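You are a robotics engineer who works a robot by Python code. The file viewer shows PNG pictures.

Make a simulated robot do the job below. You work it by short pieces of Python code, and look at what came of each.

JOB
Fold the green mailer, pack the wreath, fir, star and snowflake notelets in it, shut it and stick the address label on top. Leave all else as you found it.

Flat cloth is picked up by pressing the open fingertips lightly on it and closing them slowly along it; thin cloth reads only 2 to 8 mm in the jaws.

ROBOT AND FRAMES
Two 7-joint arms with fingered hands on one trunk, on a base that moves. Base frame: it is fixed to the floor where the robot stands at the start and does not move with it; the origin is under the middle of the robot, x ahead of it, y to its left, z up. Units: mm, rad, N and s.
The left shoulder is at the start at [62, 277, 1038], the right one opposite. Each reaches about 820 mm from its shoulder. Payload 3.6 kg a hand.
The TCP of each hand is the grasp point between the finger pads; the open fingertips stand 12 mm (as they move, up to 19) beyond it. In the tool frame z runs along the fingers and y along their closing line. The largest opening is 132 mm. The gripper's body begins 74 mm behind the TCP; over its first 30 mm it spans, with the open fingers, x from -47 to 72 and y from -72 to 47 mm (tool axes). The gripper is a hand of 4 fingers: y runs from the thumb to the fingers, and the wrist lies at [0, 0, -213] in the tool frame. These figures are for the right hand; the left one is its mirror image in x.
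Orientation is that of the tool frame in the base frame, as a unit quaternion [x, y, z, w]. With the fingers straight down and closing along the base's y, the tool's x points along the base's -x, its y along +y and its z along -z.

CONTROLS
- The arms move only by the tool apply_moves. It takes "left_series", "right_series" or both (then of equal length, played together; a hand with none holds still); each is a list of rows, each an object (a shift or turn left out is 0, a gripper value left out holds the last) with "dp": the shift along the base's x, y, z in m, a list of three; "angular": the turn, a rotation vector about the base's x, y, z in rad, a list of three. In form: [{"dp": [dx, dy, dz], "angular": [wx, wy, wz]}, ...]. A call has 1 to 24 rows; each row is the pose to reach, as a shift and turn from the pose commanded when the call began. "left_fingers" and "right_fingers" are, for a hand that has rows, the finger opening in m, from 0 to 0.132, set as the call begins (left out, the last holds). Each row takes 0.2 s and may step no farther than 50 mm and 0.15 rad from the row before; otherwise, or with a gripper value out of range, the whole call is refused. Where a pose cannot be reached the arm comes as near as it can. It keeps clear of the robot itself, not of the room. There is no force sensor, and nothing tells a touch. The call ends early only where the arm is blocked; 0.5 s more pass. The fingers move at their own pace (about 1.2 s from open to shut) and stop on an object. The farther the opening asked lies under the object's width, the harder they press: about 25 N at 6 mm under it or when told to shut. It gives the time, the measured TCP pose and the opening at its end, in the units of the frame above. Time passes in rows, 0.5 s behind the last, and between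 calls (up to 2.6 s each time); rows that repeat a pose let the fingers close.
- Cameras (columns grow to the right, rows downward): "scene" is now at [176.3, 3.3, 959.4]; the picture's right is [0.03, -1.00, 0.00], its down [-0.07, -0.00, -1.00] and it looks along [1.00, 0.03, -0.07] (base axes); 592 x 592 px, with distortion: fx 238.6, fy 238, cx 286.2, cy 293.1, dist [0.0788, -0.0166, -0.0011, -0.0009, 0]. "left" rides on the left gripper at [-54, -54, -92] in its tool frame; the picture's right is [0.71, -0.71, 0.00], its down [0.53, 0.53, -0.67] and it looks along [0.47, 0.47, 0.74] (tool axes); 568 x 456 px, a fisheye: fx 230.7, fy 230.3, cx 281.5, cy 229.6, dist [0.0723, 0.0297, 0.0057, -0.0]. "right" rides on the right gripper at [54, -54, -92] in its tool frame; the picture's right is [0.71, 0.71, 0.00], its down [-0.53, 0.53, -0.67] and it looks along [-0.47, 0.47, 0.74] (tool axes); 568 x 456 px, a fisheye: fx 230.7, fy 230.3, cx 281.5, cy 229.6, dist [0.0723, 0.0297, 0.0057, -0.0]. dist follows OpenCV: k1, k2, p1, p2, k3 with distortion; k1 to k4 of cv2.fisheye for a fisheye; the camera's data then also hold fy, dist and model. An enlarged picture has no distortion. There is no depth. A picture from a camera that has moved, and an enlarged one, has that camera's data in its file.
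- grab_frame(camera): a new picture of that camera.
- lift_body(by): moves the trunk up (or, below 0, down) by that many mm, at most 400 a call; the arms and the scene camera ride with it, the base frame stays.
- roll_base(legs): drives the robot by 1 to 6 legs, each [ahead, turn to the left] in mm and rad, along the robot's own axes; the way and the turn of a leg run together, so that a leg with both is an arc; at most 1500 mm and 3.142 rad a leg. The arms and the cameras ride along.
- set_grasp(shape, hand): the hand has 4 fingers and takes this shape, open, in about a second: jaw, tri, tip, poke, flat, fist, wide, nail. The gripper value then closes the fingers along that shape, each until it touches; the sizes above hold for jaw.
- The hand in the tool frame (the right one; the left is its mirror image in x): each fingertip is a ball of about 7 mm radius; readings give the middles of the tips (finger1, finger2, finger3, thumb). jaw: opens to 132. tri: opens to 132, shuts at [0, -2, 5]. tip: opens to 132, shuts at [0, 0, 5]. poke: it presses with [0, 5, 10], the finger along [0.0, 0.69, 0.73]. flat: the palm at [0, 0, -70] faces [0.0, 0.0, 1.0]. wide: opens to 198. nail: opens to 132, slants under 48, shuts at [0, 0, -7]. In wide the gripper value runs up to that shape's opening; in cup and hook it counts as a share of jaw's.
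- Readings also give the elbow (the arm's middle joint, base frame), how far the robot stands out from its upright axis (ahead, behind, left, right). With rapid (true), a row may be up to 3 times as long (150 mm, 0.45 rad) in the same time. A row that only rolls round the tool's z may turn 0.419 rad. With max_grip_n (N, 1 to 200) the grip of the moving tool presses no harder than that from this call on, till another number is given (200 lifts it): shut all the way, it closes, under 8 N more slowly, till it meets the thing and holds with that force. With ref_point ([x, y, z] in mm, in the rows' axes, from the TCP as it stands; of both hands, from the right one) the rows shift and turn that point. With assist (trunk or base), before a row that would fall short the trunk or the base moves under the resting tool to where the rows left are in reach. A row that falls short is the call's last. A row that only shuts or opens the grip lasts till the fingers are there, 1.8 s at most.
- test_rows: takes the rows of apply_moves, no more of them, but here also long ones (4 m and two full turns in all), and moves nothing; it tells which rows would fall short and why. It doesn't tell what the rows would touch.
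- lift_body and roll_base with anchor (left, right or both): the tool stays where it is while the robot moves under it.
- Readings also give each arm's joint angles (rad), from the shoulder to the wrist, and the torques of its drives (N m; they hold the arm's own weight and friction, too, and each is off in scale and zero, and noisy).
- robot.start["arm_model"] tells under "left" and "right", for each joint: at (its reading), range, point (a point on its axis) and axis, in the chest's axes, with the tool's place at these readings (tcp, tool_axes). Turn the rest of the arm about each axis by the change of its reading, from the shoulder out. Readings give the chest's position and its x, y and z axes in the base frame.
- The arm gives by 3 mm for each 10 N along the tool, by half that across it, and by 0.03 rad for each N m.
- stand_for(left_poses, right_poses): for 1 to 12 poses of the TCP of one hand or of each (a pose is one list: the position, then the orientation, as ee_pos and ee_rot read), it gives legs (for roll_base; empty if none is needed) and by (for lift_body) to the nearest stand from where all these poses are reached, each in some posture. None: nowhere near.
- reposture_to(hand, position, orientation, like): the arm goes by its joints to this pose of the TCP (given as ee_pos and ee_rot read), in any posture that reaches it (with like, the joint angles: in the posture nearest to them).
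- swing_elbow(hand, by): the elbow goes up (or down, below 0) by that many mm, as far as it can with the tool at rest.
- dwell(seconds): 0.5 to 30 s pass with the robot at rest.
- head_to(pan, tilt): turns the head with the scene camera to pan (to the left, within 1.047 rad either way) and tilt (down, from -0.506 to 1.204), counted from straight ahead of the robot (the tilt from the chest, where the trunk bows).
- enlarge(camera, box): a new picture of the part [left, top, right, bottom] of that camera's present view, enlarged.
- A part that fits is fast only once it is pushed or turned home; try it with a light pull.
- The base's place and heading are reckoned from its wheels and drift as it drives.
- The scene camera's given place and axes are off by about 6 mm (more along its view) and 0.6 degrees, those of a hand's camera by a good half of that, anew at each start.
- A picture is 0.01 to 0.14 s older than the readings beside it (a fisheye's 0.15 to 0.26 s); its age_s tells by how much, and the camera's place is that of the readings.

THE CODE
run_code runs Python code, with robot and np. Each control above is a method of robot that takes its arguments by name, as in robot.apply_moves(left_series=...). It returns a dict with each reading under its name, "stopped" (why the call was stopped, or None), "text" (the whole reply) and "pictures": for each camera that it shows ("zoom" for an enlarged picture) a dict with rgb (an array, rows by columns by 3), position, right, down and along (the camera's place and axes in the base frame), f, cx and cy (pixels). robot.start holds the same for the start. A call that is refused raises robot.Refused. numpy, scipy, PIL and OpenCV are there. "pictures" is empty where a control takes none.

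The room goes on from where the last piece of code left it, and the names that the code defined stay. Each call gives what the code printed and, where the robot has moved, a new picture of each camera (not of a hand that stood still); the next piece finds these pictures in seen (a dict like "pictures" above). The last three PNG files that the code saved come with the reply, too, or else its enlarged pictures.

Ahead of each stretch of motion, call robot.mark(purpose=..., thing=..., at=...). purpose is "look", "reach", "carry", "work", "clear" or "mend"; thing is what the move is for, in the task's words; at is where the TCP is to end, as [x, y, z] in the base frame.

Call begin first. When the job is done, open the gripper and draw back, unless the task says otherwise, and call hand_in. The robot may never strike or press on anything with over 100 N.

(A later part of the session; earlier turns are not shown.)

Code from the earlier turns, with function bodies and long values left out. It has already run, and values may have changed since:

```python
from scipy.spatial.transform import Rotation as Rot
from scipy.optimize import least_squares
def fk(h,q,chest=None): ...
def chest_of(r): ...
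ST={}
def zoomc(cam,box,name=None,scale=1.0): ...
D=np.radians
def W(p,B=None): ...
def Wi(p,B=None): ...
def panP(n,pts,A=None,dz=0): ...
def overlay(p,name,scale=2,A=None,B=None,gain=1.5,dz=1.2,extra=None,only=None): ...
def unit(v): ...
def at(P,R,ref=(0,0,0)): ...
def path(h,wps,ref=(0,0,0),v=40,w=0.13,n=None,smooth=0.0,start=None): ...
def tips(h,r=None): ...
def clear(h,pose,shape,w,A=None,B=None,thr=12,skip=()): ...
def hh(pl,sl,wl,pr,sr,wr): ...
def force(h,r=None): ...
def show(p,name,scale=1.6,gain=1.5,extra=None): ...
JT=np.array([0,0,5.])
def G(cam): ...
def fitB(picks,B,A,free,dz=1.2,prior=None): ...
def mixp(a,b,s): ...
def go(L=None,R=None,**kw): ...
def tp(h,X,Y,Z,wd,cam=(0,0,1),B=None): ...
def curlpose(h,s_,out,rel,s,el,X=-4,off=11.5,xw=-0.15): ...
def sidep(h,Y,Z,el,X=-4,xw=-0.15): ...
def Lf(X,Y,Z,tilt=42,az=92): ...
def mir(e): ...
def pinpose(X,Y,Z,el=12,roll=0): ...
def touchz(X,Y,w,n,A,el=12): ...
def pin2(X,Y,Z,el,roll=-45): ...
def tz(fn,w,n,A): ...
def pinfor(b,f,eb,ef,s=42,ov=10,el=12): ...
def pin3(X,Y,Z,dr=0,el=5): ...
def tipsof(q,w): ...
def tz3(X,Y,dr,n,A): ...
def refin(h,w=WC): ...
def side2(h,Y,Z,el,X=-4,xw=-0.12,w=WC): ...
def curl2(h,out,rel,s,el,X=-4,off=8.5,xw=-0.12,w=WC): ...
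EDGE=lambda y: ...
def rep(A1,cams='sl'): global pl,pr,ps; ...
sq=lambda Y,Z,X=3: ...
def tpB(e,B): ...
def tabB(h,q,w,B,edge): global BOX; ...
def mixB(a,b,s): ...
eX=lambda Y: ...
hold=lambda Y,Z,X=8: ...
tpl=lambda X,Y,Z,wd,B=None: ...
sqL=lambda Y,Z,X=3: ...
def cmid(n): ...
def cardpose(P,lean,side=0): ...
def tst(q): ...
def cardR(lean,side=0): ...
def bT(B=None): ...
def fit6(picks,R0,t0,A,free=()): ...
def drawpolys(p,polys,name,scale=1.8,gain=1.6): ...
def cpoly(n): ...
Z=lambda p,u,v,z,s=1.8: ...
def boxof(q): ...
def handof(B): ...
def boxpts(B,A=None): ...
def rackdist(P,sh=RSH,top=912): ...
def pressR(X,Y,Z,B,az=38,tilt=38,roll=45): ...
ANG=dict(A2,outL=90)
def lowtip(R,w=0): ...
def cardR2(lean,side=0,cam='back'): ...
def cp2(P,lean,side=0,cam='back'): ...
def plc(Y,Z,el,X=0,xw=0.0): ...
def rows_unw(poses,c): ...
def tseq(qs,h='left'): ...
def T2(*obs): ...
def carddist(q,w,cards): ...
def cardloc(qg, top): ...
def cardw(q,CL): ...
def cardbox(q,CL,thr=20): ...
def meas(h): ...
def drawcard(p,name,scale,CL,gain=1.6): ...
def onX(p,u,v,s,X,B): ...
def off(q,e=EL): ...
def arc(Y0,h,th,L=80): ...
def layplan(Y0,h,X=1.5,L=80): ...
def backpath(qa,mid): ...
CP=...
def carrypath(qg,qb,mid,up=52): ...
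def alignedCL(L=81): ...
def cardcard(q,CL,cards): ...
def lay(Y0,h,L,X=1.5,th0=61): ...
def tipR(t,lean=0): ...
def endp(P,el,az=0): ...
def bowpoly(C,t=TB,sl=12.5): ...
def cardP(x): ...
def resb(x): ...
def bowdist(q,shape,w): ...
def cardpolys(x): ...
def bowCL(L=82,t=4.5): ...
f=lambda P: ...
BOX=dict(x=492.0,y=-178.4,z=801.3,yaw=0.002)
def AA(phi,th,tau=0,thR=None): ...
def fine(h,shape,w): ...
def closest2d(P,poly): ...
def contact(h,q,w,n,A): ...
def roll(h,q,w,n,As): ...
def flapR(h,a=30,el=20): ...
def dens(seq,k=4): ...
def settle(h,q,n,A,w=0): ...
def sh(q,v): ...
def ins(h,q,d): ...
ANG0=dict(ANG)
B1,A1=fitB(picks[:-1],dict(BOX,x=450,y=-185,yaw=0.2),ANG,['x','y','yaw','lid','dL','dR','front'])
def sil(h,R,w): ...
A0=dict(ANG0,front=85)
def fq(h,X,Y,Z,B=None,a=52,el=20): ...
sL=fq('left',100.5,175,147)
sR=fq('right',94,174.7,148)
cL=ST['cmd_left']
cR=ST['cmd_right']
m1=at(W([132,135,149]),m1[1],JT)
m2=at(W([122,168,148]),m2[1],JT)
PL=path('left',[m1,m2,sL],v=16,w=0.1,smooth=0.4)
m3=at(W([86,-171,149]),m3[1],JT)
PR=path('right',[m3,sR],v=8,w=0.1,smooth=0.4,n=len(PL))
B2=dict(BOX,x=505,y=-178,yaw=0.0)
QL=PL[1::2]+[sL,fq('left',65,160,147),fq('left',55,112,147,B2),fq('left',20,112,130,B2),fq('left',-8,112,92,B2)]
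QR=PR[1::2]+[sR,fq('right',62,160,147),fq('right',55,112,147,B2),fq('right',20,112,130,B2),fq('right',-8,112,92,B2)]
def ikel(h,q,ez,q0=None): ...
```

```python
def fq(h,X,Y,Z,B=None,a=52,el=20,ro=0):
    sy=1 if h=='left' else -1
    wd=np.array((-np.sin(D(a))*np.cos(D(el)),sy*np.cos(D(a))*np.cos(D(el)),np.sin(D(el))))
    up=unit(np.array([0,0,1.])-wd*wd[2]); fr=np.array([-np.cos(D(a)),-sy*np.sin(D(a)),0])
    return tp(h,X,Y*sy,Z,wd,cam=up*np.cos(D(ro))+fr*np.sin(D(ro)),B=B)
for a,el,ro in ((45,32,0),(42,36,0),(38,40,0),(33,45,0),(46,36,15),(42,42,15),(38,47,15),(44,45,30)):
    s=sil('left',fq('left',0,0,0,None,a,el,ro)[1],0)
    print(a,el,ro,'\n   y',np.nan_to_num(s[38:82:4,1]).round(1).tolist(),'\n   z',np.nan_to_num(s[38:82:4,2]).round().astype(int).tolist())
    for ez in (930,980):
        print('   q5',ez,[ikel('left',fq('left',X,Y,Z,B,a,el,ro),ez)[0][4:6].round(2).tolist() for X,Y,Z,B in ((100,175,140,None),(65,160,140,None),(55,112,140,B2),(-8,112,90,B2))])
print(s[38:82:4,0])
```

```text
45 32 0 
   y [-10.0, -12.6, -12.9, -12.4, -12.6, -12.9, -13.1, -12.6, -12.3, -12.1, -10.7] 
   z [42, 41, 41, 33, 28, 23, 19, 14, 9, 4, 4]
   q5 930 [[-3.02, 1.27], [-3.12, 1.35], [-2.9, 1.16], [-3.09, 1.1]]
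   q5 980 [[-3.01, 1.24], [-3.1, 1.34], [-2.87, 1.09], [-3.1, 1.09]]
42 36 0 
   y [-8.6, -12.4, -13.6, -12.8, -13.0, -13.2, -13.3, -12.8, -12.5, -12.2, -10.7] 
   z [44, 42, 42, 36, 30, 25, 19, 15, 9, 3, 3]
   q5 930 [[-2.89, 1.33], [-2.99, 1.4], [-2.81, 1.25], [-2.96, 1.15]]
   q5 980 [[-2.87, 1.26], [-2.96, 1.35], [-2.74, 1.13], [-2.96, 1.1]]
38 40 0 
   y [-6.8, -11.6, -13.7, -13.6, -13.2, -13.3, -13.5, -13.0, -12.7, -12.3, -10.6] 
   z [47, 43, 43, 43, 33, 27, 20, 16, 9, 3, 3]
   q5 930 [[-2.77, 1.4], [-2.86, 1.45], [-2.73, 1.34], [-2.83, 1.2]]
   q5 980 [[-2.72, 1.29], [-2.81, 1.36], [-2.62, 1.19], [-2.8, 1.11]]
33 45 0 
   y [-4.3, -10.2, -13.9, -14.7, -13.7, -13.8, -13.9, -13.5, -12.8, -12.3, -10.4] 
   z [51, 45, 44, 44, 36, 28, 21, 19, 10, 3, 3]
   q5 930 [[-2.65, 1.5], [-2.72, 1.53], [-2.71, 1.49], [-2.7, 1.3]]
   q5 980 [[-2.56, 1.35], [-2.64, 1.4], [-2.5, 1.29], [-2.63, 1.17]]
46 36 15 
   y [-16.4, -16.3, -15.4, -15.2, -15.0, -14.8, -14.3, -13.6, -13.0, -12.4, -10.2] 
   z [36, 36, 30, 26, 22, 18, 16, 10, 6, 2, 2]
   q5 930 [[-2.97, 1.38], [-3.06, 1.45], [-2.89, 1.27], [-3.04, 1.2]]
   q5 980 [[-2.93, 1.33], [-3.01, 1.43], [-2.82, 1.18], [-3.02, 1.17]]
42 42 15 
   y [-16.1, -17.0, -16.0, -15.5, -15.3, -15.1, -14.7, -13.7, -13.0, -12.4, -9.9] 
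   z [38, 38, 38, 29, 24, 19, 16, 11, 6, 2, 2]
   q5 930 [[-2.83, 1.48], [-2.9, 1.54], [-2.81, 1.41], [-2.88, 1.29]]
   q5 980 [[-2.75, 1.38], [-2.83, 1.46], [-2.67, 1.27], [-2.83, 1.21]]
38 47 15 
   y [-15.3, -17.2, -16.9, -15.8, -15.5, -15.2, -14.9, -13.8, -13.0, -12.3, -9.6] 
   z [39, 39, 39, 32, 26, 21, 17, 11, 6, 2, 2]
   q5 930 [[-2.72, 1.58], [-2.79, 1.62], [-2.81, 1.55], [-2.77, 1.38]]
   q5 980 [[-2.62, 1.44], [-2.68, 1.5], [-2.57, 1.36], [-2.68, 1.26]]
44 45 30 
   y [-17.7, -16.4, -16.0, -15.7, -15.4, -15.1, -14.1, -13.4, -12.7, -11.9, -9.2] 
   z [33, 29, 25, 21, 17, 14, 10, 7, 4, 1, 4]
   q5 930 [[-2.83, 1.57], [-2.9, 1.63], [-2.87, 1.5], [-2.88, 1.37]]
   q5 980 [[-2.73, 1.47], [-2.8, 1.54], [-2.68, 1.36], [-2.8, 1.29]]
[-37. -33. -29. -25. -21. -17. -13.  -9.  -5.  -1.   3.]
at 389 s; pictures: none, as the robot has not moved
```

```python
OR=dict(a=36,el=44,ro=6)
s=sil('left',fq('left',0,0,0,None,**OR)[1],0); print(s[36:84:3].round(1).T)
sL=fq('left',78.6+19,158+14.2+5,129,**OR); sR=fq('right',72+19,157.8+14.2+5,130,**OR)
m1=mixp(cL,sL,0.15); m1=at(W([132,135,148]),m1[1],JT); m2=mixp(cL,sL,0.6); m2=at(W([120,169,140]),m2[1],JT)
PL=path('left',[m1,m2,sL],v=16,w=0.1,smooth=0.4)
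m3=mixp(cR,sR,0.2); m3=at(W([86,-172,148]),m3[1],JT)
PR=path('right',[m3,sR],v=8,w=0.1,smooth=0.4,n=len(PL))
for l,r in zip(PL,PR):
    print(Wi([l[0]+l[1]@JT])[0].round(0),round(contact('left',l,0,'dL',A1)[0],1),round(contact('left',l,0,'dL',A0)[0],1),clear('left',l,'jaw',0,A0,skip=('dL',),thr=20),carddist(l,0,CP),'|',Wi([r[0]+r[1]@JT])[0].round(0),round(contact('right',r,0,'dR',A1)[0],1),round(contact('right',r,0,'dR',A0)[0],1),clear('right',r,'jaw',0,A0,skip=('dR',),thr=20))
KP=((65,162,130,None,AA(91,35)),(45,140,130,mixB(BOX,B2,0.5),AA(91,65)),(36,115,130,B2,AA(91,93)),(16,115,112,B2,AA(68,93)),(4,115,86,B2,AA(45,93)))
QL=PL[1::2]+[sL]+[fq('left',X,Y,Z,B,**OR) for X,Y,Z,B,A in KP]
QR=PR[1::2]+[sR]+[fq('right',X,Y,Z,B,**OR) for X,Y,Z,B,A in KP]
for (X,Y,Z_,B,A),l,r in zip(KP,QL[-5:],QR[-5:]): print(X,Y,Z_,clear('left',l,'jaw',0,A,B,thr=20),hh(l,'jaw',0,r,'jaw',0))
print(robot.test_rows(left_series=rows_unw(QL,cL),right_series=rows_unw(QR,cR))['text'].split('\n')[0])
print([(q[0]+q[1]@[0,0,-213]).round(0).tolist() for q in QL[-6:]],[(q[0]+q[1]@[0,0,-213]).round(0).tolist() for q in QR[-6:]])
print(Z)
```

```text
[[-39.  -36.  -33.  -30.  -27.  -24.  -21.  -18.  -15.  -12.   -9.   -6.   -3.    0.    3.    6. ]
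 [ -7.3 -11.2 -14.1 -15.2 -15.1 -14.3 -14.2 -14.2 -14.2 -14.1 -13.4 -13.  -12.6 -12.1 -10.1  -7.7]
 [ 47.9  42.8  41.5  41.5  41.5  34.8  29.9  26.1  21.2  18.4  13.8   9.9   5.3   2.7   2.7   3.4]
 [  3.    3.    3.    3.    3.    3.    3.    3.    3.    3.    3.    3.    3.    3.    3.    0. ]]
[128. 127. 149.] 9.2 -0.4 {} {} | [  82. -168.  149.] 0.6 -1.6 {}
[130. 141. 147.] 15.3 7.5 {} {} | [  86. -172.  147.] 5.0 2.7 {}
[125. 155. 143.] 17.7 5.9 {} {} | [  87. -173.  143.] 5.7 3.3 {}
[119. 168. 140.] 15.3 5.3 {} {} | [  89. -175.  139.] 5.6 3.7 {}
[109. 173. 134.] 8.3 3.1 {} {} | [  90. -176.  134.] 4.4 3.9 {}
[ 98. 177. 129.] 3.0 3.7 {} {} | [  91. -177.  130.] 3.1 3.7 {}
65 162 130 {'dL:f3': 11.1, 'dL:th': -2.2} (291.8, 'th', 'th')
45 140 130 {'dL:f1': 13.8, 'dL:f2': 18.1, 'dL:f3': 9.8, 'dL:th': -2.1} (247.8, 'th', 'th')
36 115 130 {'dL:f1': 5.1, 'dL:f2': 11.3, 'dL:f3': 6.6, 'dL:th': -1.1} (197.8, 'th', 'th')
16 115 112 {'lid:f1': 19.5, 'tuck:cam': 14.3, 'dL:f1': 4.8, 'dL:f2': 11.3, 'dL:f3': 6.5, 'dL:th': -2.6} (197.8, 'th', 'th')
4 115 86 {'lid:f1': 15.2, 'lid:th': 17.2, 'outL:f1': 15.5, 'outL:f2': 10.0, 'outL:f3': 7.8, 'outL:th': 15.0, 'spL:f1': 15.5, 'spL:f2': 10.0, 'spL:f3': 7.8, 'spL:th': 14.7, 'inL:f1': 16.6, 'inL:f2': 13.2, 'inL:f3': 9.7, 'inL:th': 14.8, 'dL:f1': 4.7, 'dL:f2': 11.3, 'dL:f3': 6.4, 'dL:th': -3.8} (197.8, 'th', 'th')
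every row is in reach
[[412.0, 131.0, 1082.0], [382.0, 111.0, 1083.0], [411.0, 88.0, 1083.0], [449.0, 64.0, 1083.0], [429.0, 64.0, 1065.0], [417.0, 64.0, 1039.0]] [[501.0, -470.0, 1083.0], [473.0, -459.0, 1083.0], [453.0, -444.0, 1083.0], [449.0, -420.0, 1083.0], [429.0, -420.0, 1065.0], [417.0, -420.0, 1039.0]]
<function <lambda> at 0x7f6d31e428e0>
at 389 s; pictures: scene
```

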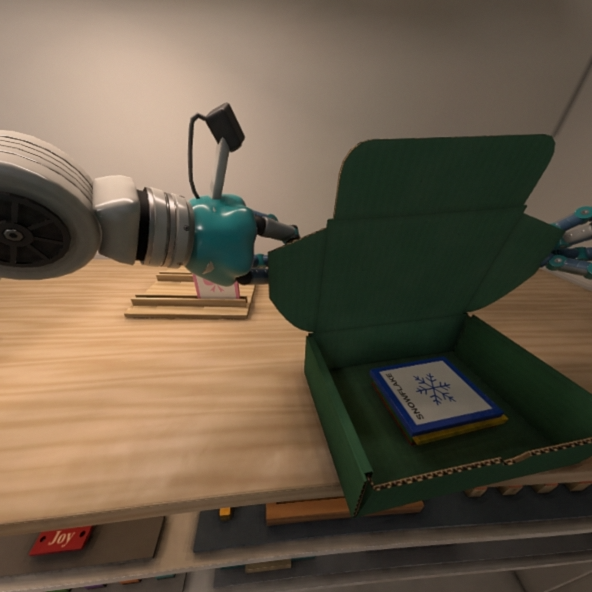

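```python
OR=dict(a=36,el=43,ro=1)
s=sil('left',fq('left',0,0,0,None,**OR)[1],0); print(s[39:81:3].round(1).T[:3])
sL=fq('left',78.6+18,158+13.8+5,129,**OR); sR=fq('right',72+18,157.8+13.8+5,130,**OR)
m1=mixp(cL,sL,0.15); m1=at(W([132,135,148]),m1[1],JT); m2=mixp(cL,sL,0.6); m2=at(W([120,170,140]),m2[1],JT)
PL=path('left',[m1,m2,sL],v=15,w=0.09,smooth=0.4)
m3=mixp(cR,sR,0.2); m3=at(W([86,-172,148]),m3[1],JT)
PR=path('right',[m3,sR],v=8,w=0.1,smooth=0.4,n=len(PL))
print([round(contact('left',l,0,'dL',A0)[0],1) for l in PL],[round(contact('right',r,0,'dR',A0)[0],1) for r in PR])
robot.mark(purpose='mend',thing='dust flaps of the mailer',at=sL[0].round().tolist())
r=go(PL,PR)
print(force('left').round(1),force('right').round(1))
pL=G('left'); pR=G('right'); ps=zoomc('scene',[250,110,592,530])
for n,p,s in (('o1',ps,1.8),('o2',pL,2),('o3',pR,2)): overlay(dict(p,rgb=p['rgb'].astype(float)),n,s,gain=1.5,only=['lid','dL','dR','tuck','spL','spR','front'],dz=0)
```

```text
[[-36.  -33.  -30.  -27.  -24.  -21.  -18.  -15.  -12.   -9.   -6.   -3.    0.    3. ]
 [ -7.8 -11.8 -14.  -14.8 -14.4 -13.8 -13.9 -13.9 -14.  -13.4 -13.  -12.6 -12.2 -10.5]
 [ 48.   43.   43.   43.   43.   34.1  29.1  24.2  19.2  19.2  11.1   6.4   3.1   3.1]]
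[np.float64(-1.9), np.float64(5.5), np.float64(7.7), np.float64(6.9), np.float64(6.3), np.float64(3.6), np.float64(3.6)] [np.float64(-2.6), np.float64(1.6), np.float64(3.3), np.float64(3.5), np.float64(3.8), np.float64(3.9), np.float64(3.7)]
7 rows: every row is in reach
left pos [518.2, 21.4, 935.4] err [-0.902 -1.18   1.69 ] rot err [-0.0, 0.0, 0.004] w 0.1 elbow [333.4, 382.9, 964.0] 
   q [0.621, 0.475, -0.831, 2.199, -2.679, 1.344, -0.276] tau [10.75, 0.68, 2.28, 2.68, -0.3, -0.47, 0.04] 
   tips tool [[-5.8, -0.2, 4.2], [0.6, 4.8, 5.0], [5.7, 0.0, 6.2], [-0.1, -4.2, 4.8]] 
   tips box [[100.1, 176.2, 134.4], [96.5, 179.6, 127.9], [91.2, 175.0, 126.9], [94.3, 172.5, 133.0]]
right pos [568.8, -333.8, 933.2] err [-0.155 -0.478 -1.51 ] rot err [0.003, 0.0, 0.002] w 0.0 elbow [232.9, -577.9, 1143.7] 
   q [0.49, 1.395, -0.684, 1.798, 2.047, -0.773, 1.382] tau [10.31, 11.81, 7.65, -0.61, 0.5, 0.34, -0.05] 
   tips tool [[6.8, -0.4, 4.9], [0.9, 5.2, 5.9], [-6.6, 0.3, 6.5], [0.1, -4.8, 6.0]] 
   tips box [[95.4, -176.9, 132.3], [92.5, -180.7, 125.7], [84.9, -176.3, 123.9], [88.8, -172.6, 130.3]]
t 390.6 chest [110.3, 0.6, 1184.4] stopped None
[-3.   4.3  1.7] [ 0.1  1.7 -4.6]
at 391 s; pictures: scene, right, left, o1.png, o2.png, o3.png
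```

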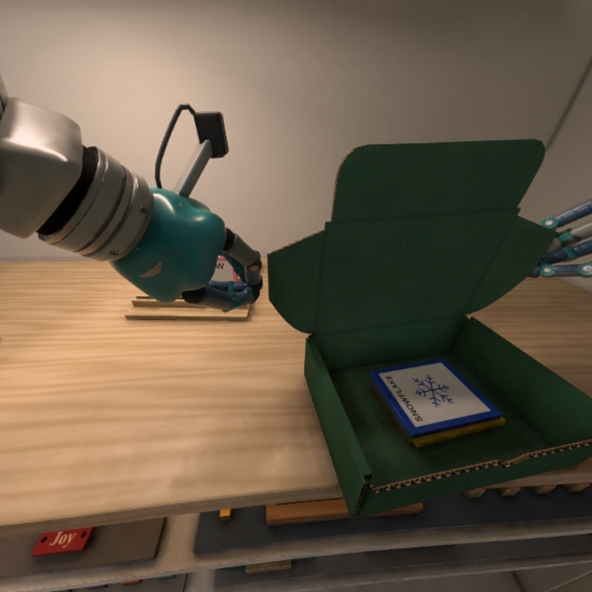

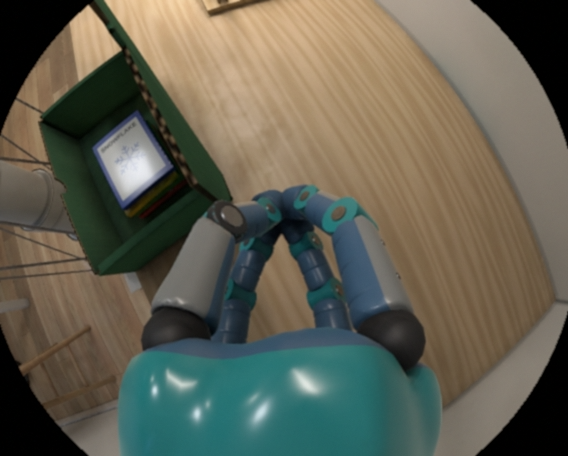

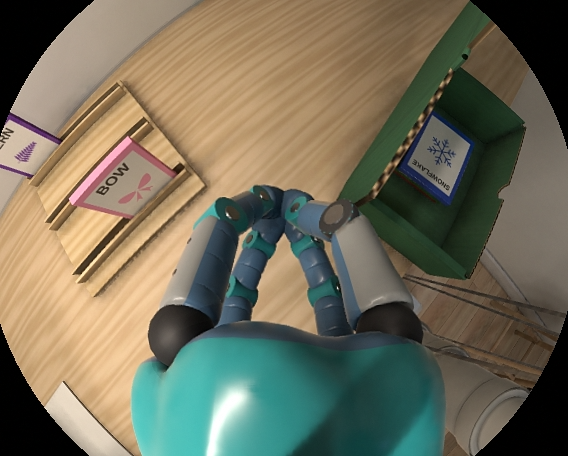

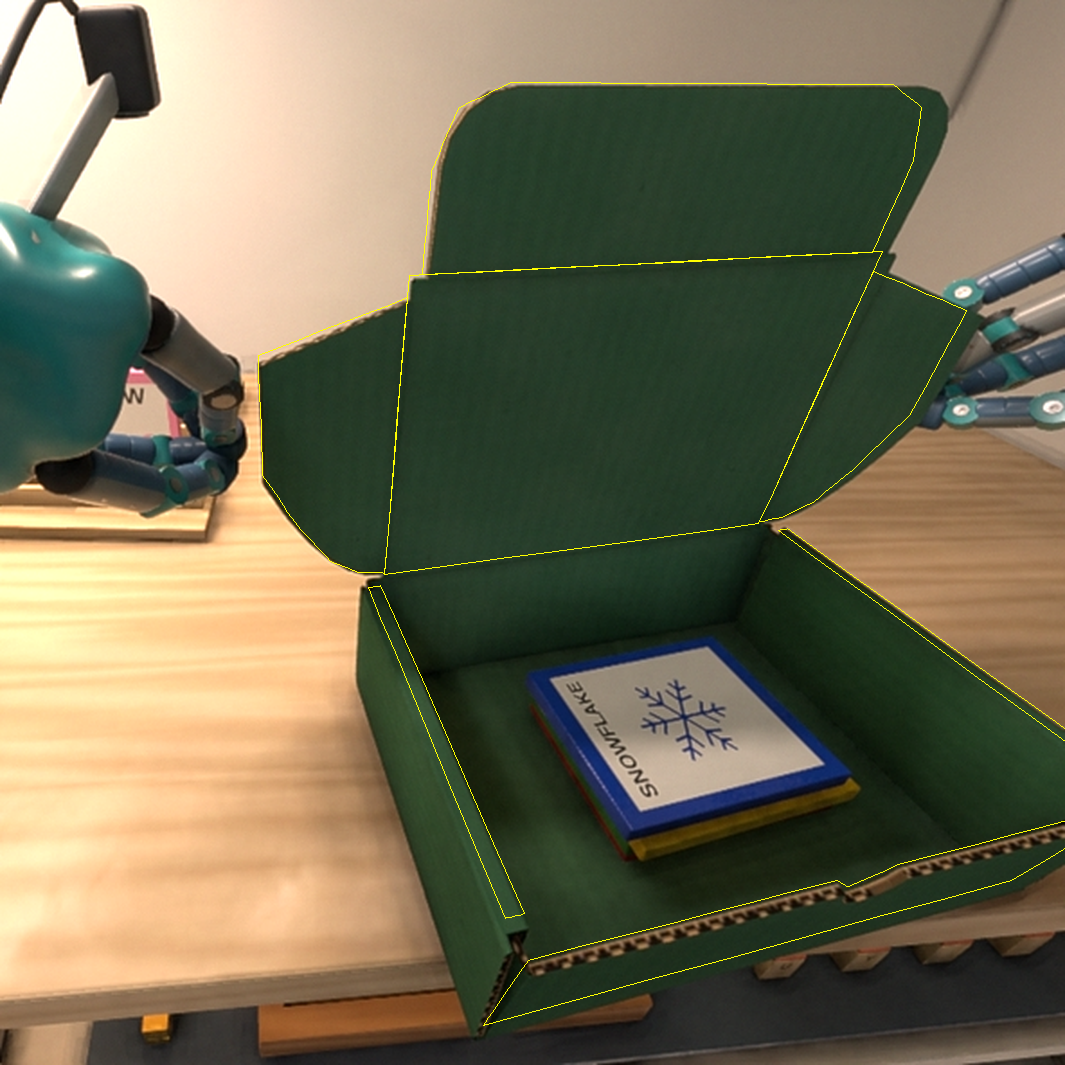

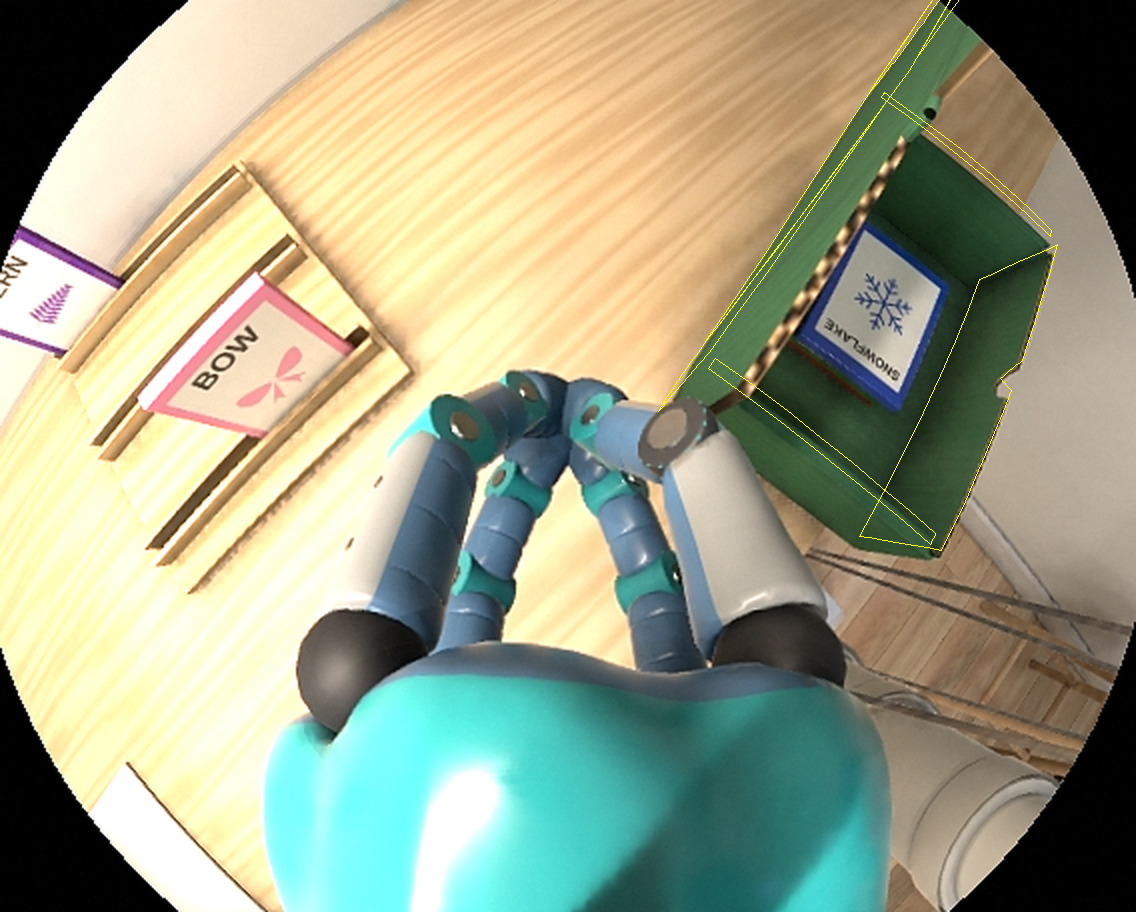

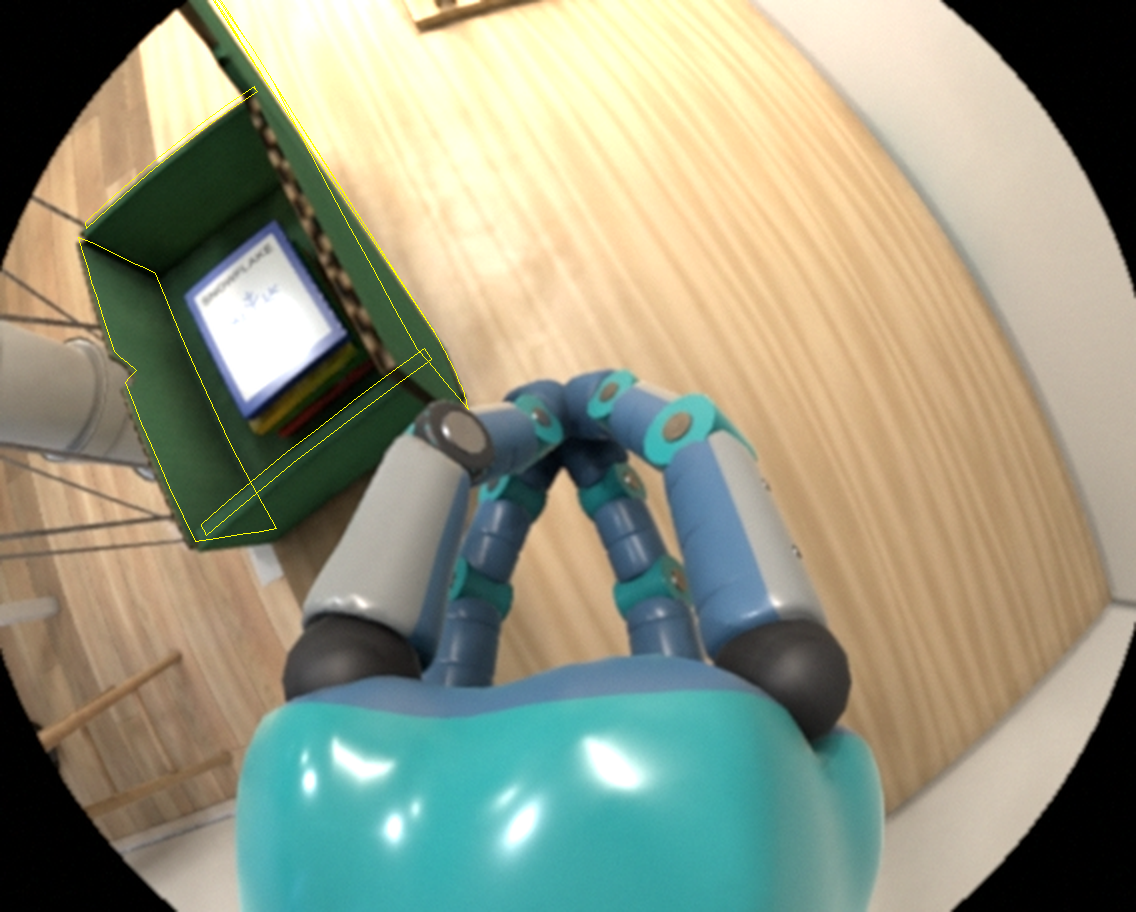

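```python
picks=[(ps,535,968,1.8,'front',(-135.7,110.5),0),(ps,864,889,1.8,'front',(-125,0),0),(ps,412,280,1.8,'lid',(276,102.8),0),(ps,894,255,1.8,'lid',(276,-102.8),0),
 (ps,260,362,1.8,'dL',(249.5,158),0),(ps,981,316,1.8,'dR',(249.5,-158),0),(ps,383,575,1.8,'lid',(137.4,102.8),0),
 (pL,997,385,2,'front',(-125,0),0),(pL,1053,250,2,'front',(-135.7,-110.5),0),(pL,940,552,2,'front',(-135.7,110.5),0),(pL,750,392,2,'dL',(249.5,158),0),(pL,903,143,2,'dL',(268,102.8),0),
 (pR,136,378,2,'front',(-125,0),0),(pR,78,240,2,'front',(-135.7,110.5),0),(pR,199,547,2,'front',(-135.7,-110.5),0),(pR,388,368,2,'dR',(249.5,-158),0),(pR,255,103,2,'dR',(268,-102.8),0)]
B1,A1=fitB(picks,BOX,ANG,['x','y','yaw','lid','dL','dR','front'])
BOX.update(B1); ANG.update(A1)
for h,n in (('left','dL'),('right','dR')):
    print(h,Wi([meas(h)[0]+meas(h)[1]@JT]).round(1),Wi([ST['cmd_'+h][0]+ST['cmd_'+h][1]@JT]).round(1),panP(n,[[228,158 if h=='left' else -158]]).round(1),contact(h,meas(h),0,n,ANG))
```

```text
{'x': 456.2, 'y': -169.2, 'yaw': 0.165, 'lid': 5.7, 'dL': 2.1, 'dR': 8.3, 'front': 81.3} res mm [1.1 3.  0.9 0.1 1.3 0.4 1.  3.8 4.2 2.  0.9 3.1 3.  0.8 2.6 0.4 1.2]
left [[ 94.7 174.9 130.7]] [[ 95.7 175.9 129. ]] [[ 69.7 158.  155.7]] (np.float64(0.9837424506327614), array([246.026, 158.   ,   0.   ]), array([-0.235,  0.972, -0.003]), 3, np.int64(24))
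right [[  86.3 -177.9  128.5]] [[  86.5 -177.4  130. ]] [[  63.7 -157.4  155.5]] (np.float64(4.694988205758958), array([ 244.208, -158.   ,    0.   ]), array([-0.062, -0.998, -0.01 ]), 3, np.int64(24))
at 391 s; pictures: none, as the robot has not moved
```

```python
KL=[(88,175),(85,172.5),(80,170),(75,168),(69,165),(63,161)]
KR=[(81,173.5),(79,171),(74,168.5),(70,166.5),(65,163.5),(60,159.5)]
PL=[fq('left',X,Y,129,**OR) for X,Y in KL]; PR=[fq('right',X,Y,131,**OR) for X,Y in KR]
robot.mark(purpose='work',thing='dust flaps of the mailer',at=PL[-1][0].round().tolist())
r=go(PL,PR)
print(force('left').round(1),force('right').round(1))
def three(A=None,B=None,box=[250,110,592,530],only=['lid','dL','dR','tuck','spL','spR','front'],gain=1.5):
    global pL,pR,ps
    pL=G('left'); pR=G('right'); ps=zoomc('scene',box)
    for n,p,s in (('o1',ps,1.8),('o2',pL,2),('o3',pR,2)): overlay(dict(p,rgb=p['rgb'].astype(float)),n,s,A=A,B=B,gain=gain,only=only,dz=0)
three(AA(90,35))
```

```text
6 rows: every row is in reach
left pos [488.5, 4.7, 935.4] err [-0.751  2.214  1.69 ] rot err [0.005, 0.001, 0.008] w 0.1 elbow [328.0, 366.7, 954.3] 
   q [0.606, 0.415, -0.894, 2.262, -2.777, 1.435, -0.209] tau [11.04, -2.85, 1.0, 3.46, 0.13, -1.84, 0.05] 
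   tips tool [[-5.8, -0.2, 4.2], [0.6, 4.8, 5.0], [5.7, 0.0, 6.2], [-0.7, -3.0, 5.8]] 
   tips box [[67.2, 163.7, 134.4], [63.6, 167.2, 127.9], [58.3, 162.6, 126.9], [62.7, 160.5, 132.0]]
right pos [540.4, -324.3, 935.9] err [ 0.497 -4.309  0.19 ] rot err [-0.005, 0.003, -0.004] w 0.0 elbow [217.1, -584.0, 1155.3] 
   q [0.424, 1.464, -0.67, 1.922, 2.035, -0.702, 1.422] tau [10.37, 7.79, 7.47, 1.53, 1.57, 0.2, -0.11] 
   tips tool [[6.8, -0.4, 4.9], [0.9, 5.2, 5.9], [-7.2, 0.5, 6.9], [0.2, -3.3, 4.8]] 
   tips box [[65.4, -163.7, 135.0], [62.5, -167.5, 128.4], [54.6, -163.1, 125.8], [58.9, -161.3, 133.1]]
t 392.1 chest [110.2, 0.8, 1184.4] stopped None
[-3.3 12.   1.4] [ 0.9 -5.8 -5.2]
at 392 s; pictures: scene, right, left, o1.png, o2.png, o3.png
```

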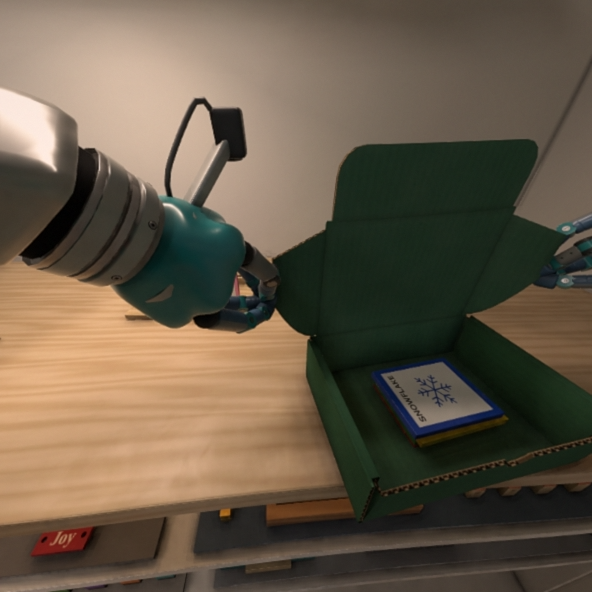

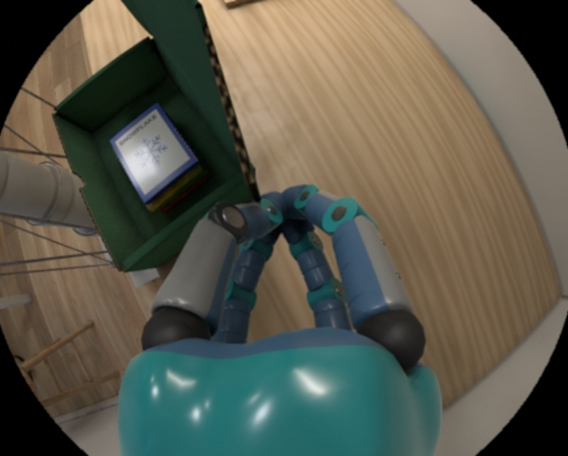

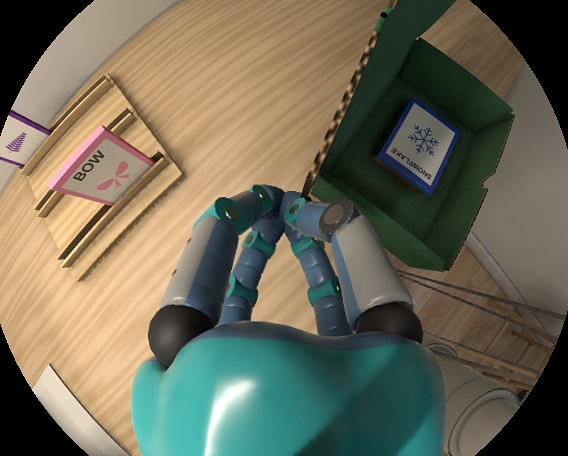

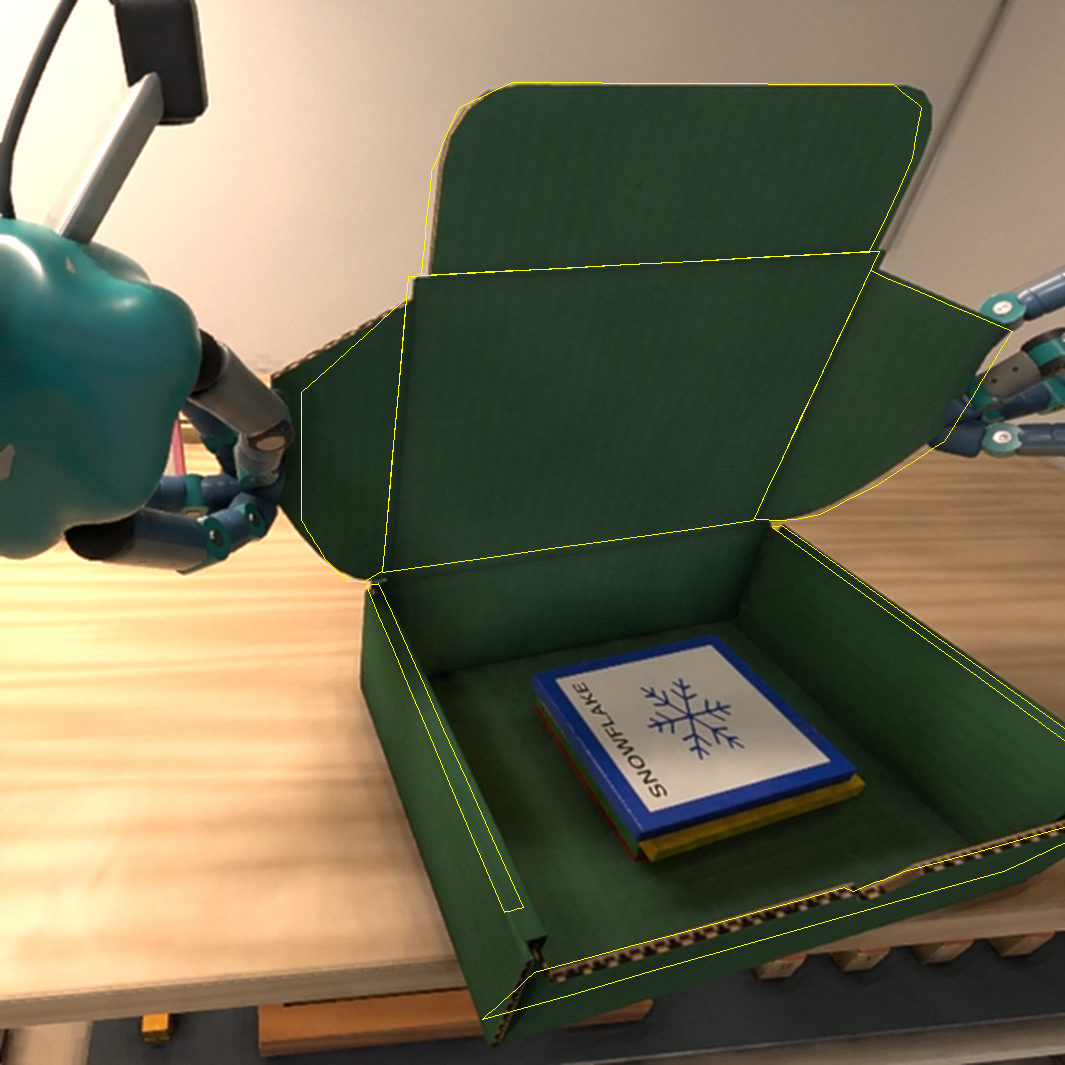

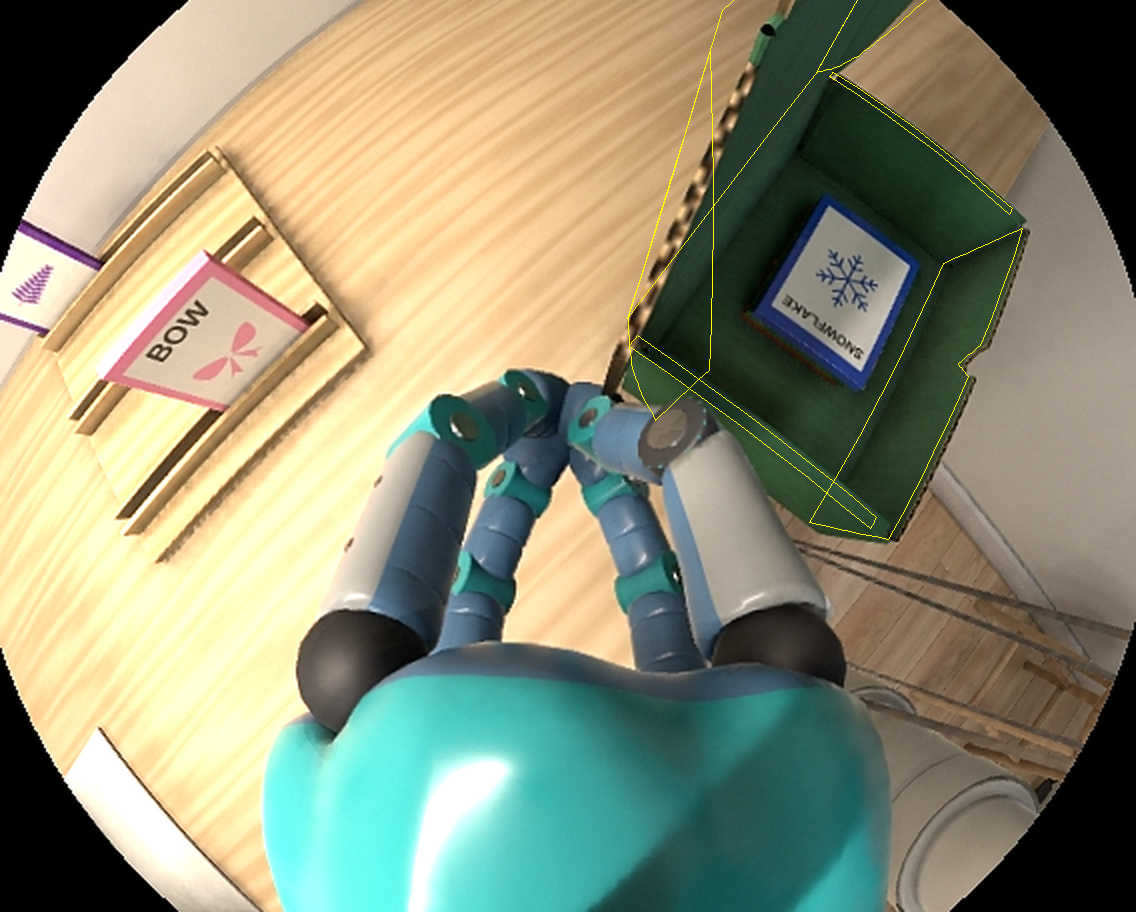

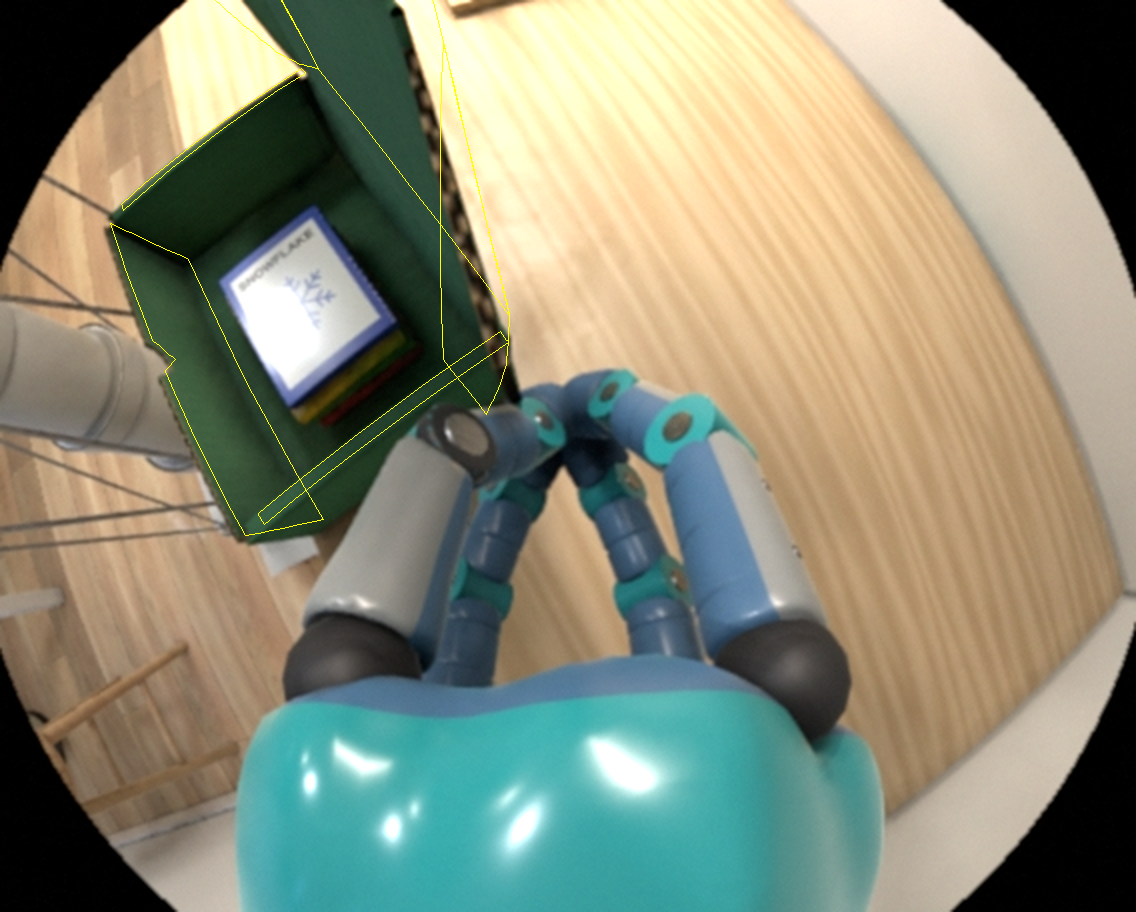

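```python
picks=[(ps,555,978,1.8,'front',(-135.7,110.5),0),(ps,874,892,1.8,'front',(-125,0),0),(ps,413,281,1.8,'lid',(276,102.8),0),(ps,884,253,1.8,'lid',(276,-102.8),0),
 (ps,273,378,1.8,'dL',(249.5,158),0),(ps,1000,323,1.8,'dR',(249.5,-158),0),(ps,386,578,1.8,'lid',(137.4,102.8),0),
 (pL,966,365,2,'front',(-125,0),0),(pL,1028,230,2,'front',(-135.7,-110.5),0),(pL,896,538,2,'front',(-135.7,110.5),0),(pL,622,348,2,'dL',(249.5,158),0),(pL,752,68,2,'dL',(268,102.8),0),
 (pR,171,359,2,'front',(-125,0),0),(pR,106,228,2,'front',(-135.7,110.5),0),(pR,241,541,2,'front',(-135.7,-110.5),0),(pR,500,355,2,'dR',(249.5,-158),0),(pR,408,48,2,'dR',(268,-102.8),0)]
B1,A1=fitB(picks,BOX,AA(90,20),['x','y','yaw','lid','dL','dR','front'])
for h,n in (('left','dL'),('right','dR')):
    print(h,Wi([meas(h)[0]+meas(h)[1]@JT],B1).round(1),Wi([ST['cmd_'+h][0]+ST['cmd_'+h][1]@JT],B1).round(1),panP(n,[[228,158 if h=='left' else -158]],A1).round(1))
B_=dict(BOX); BOX.update(B1)
for h,n in (('left','dL'),('right','dR')): print(contact(h,meas(h),0,n,A1))
BOX.update(B_)
zl=zoomc('left',[240,120,400,280]); show(zl,'zl',1.5,1.8); zr=zoomc('right',[170,120,330,280]); show(zr,'zr',1.5,1.8)
```

```text
{'x': 451.8, 'y': -171.0, 'yaw': 0.1729, 'lid': 3.5, 'dL': 12.3, 'dR': 20.4, 'front': 83.2} res mm [2.8 3.2 0.9 2.2 1.  0.9 1.1 1.6 1.8 1.3 2.3 1.9 3.2 0.5 1.7 1.8 2.7]
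left [[ 68.5 163.8 130.7]] [[ 68.8 161.5 129. ]] [[ 63.4 156.7 155.8]]
right [[  63.  -163.3  131.2]] [[  63.3 -159.   131. ]] [[  55.9 -154.5  155.8]]
(np.float64(-7.060957594782264), array([211.256, 158.   ,   0.   ]), array([-0.286,  0.958, -0.001]), 3, np.int64(66))
(np.float64(-5.724696554673657), array([ 215.852, -158.   ,    0.   ]), array([ 0.015, -1.   , -0.001]), 3, np.int64(60))
at 392 s; pictures: zl.png, zr.png
```

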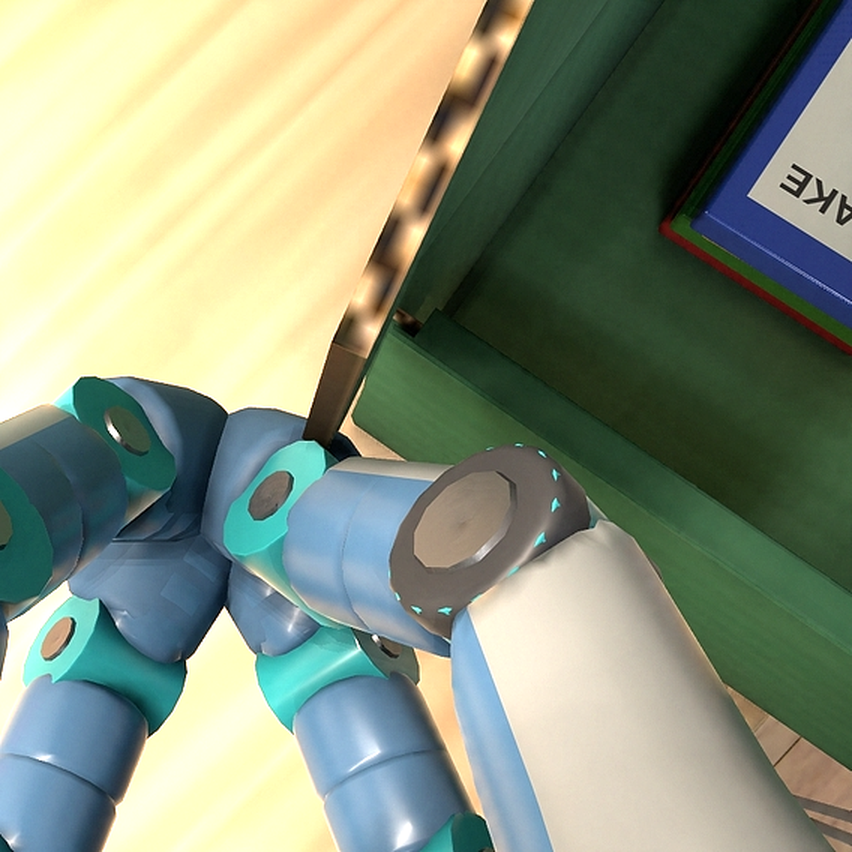

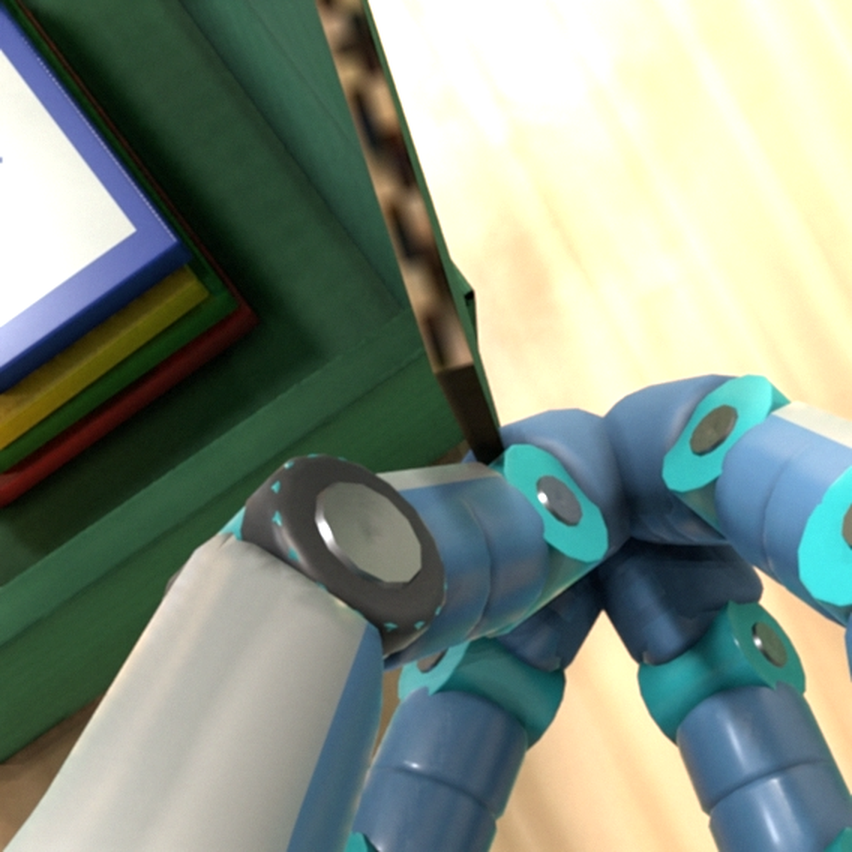

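```python
BOX.update(B1); ANG.update(A1)
Bm=dict(BOX,x=495,y=-168,yaw=D(5.0))
PL=[];PR=[]
ths=[25,33,40,46,52,57]
for i,th in enumerate(ths):
    s=(np.sin(D(th))-np.sin(D(16)))/(np.sin(D(57))-np.sin(D(16))); sy=max(0,(i-0.5)/4.5)
    Xt=66-55*(np.sin(D(th))-np.sin(D(16))); Yt=102.8+55*np.cos(D(th))+4.7
    c=W([31*s+13*sy,0,0]); B=dict(BOX,x=c[0],y=c[1]-3*sy,yaw=BOX['yaw']-D(5)*sy)
    dx=2.7*(1-s); dy=1.2*(1-s)
    PL.append(fq('left',Xt+dx,Yt+dy,129.5,B,**OR)); PR.append(fq('right',Xt-dx,Yt-dy,131,B,**OR))
    print(th,PL[-1][0].round(1),PR[-1][0].round(1))
Bm=B; print(Bm)
robot.mark(purpose='work',thing='dust flaps of the mailer',at=PL[-1][0].round().tolist())
r=go(PL,PR)
print(force('left').round(1),force('right').round(1))
three(AA(92,57),Bm)
```

```text
25 [489.   -0.9 934.2] [ 540.2 -317.4  935.7]
33 [492.1  -5.2 934.2] [ 540.2 -314.7  935.7]
40 [498.2 -10.  934.2] [ 540.1 -312.3  935.7]
46 [504.2 -14.5 934.2] [ 540.  -309.7  935.7]
52 [510.1 -19.3 934.2] [ 539.9 -306.4  935.7]
57 [515.9 -23.7 934.2] [ 540.  -303.5  935.7]
{'x': np.float64(495.17538492325025), 'y': np.float64(-166.42803428048524), 'z': 801.3, 'yaw': np.float64(0.08568091939447482)}
6 rows: every row is in reach
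left pos [514.7, -23.1, 936.0] err [-1.222  0.616  1.79 ] rot err [-0.006, 0.001, 0.002] w 0.1 elbow [350.3, 348.3, 967.9] 
   q [0.682, 0.382, -0.881, 2.115, -2.677, 1.325, -0.297] tau [11.85, -0.59, 2.42, 3.12, -0.21, -1.09, -0.03] 
   tips tool [[-5.8, -0.2, 4.2], [0.6, 4.8, 5.0], [5.7, 0.0, 6.2], [0.1, -4.5, 4.8]] 
   tips box [[93.8, 131.7, 135.0], [90.5, 135.5, 128.5], [84.9, 131.3, 127.5], [87.4, 128.4, 133.7]]
right pos [538.9, -305.3, 935.6] err [-1.055 -1.788 -0.11 ] rot err [-0.002, 0.004, 0.005] w 0.0 elbow [219.0, -583.1, 1160.1] 
   q [0.466, 1.473, -0.737, 2.007, 1.885, -0.6, 1.642] tau [9.45, 9.88, 7.28, -0.04, 0.58, 0.48, -0.06] 
   tips tool [[6.8, -0.4, 4.9], [0.9, 5.2, 5.9], [-7.0, -0.2, 6.0], [-0.4, -4.2, 5.5]] 
   tips box [[70.7, -144.8, 134.7], [67.4, -148.4, 128.1], [59.5, -143.2, 126.6], [63.9, -140.7, 132.5]]
t 393.7 chest [110.4, 0.8, 1184.3] stopped None
[-3.4  7.5  1.2] [-1.1 -1.1 -3. ]
at 394 s; pictures: scene, right, left, o1.png, o2.png, o3.png
```

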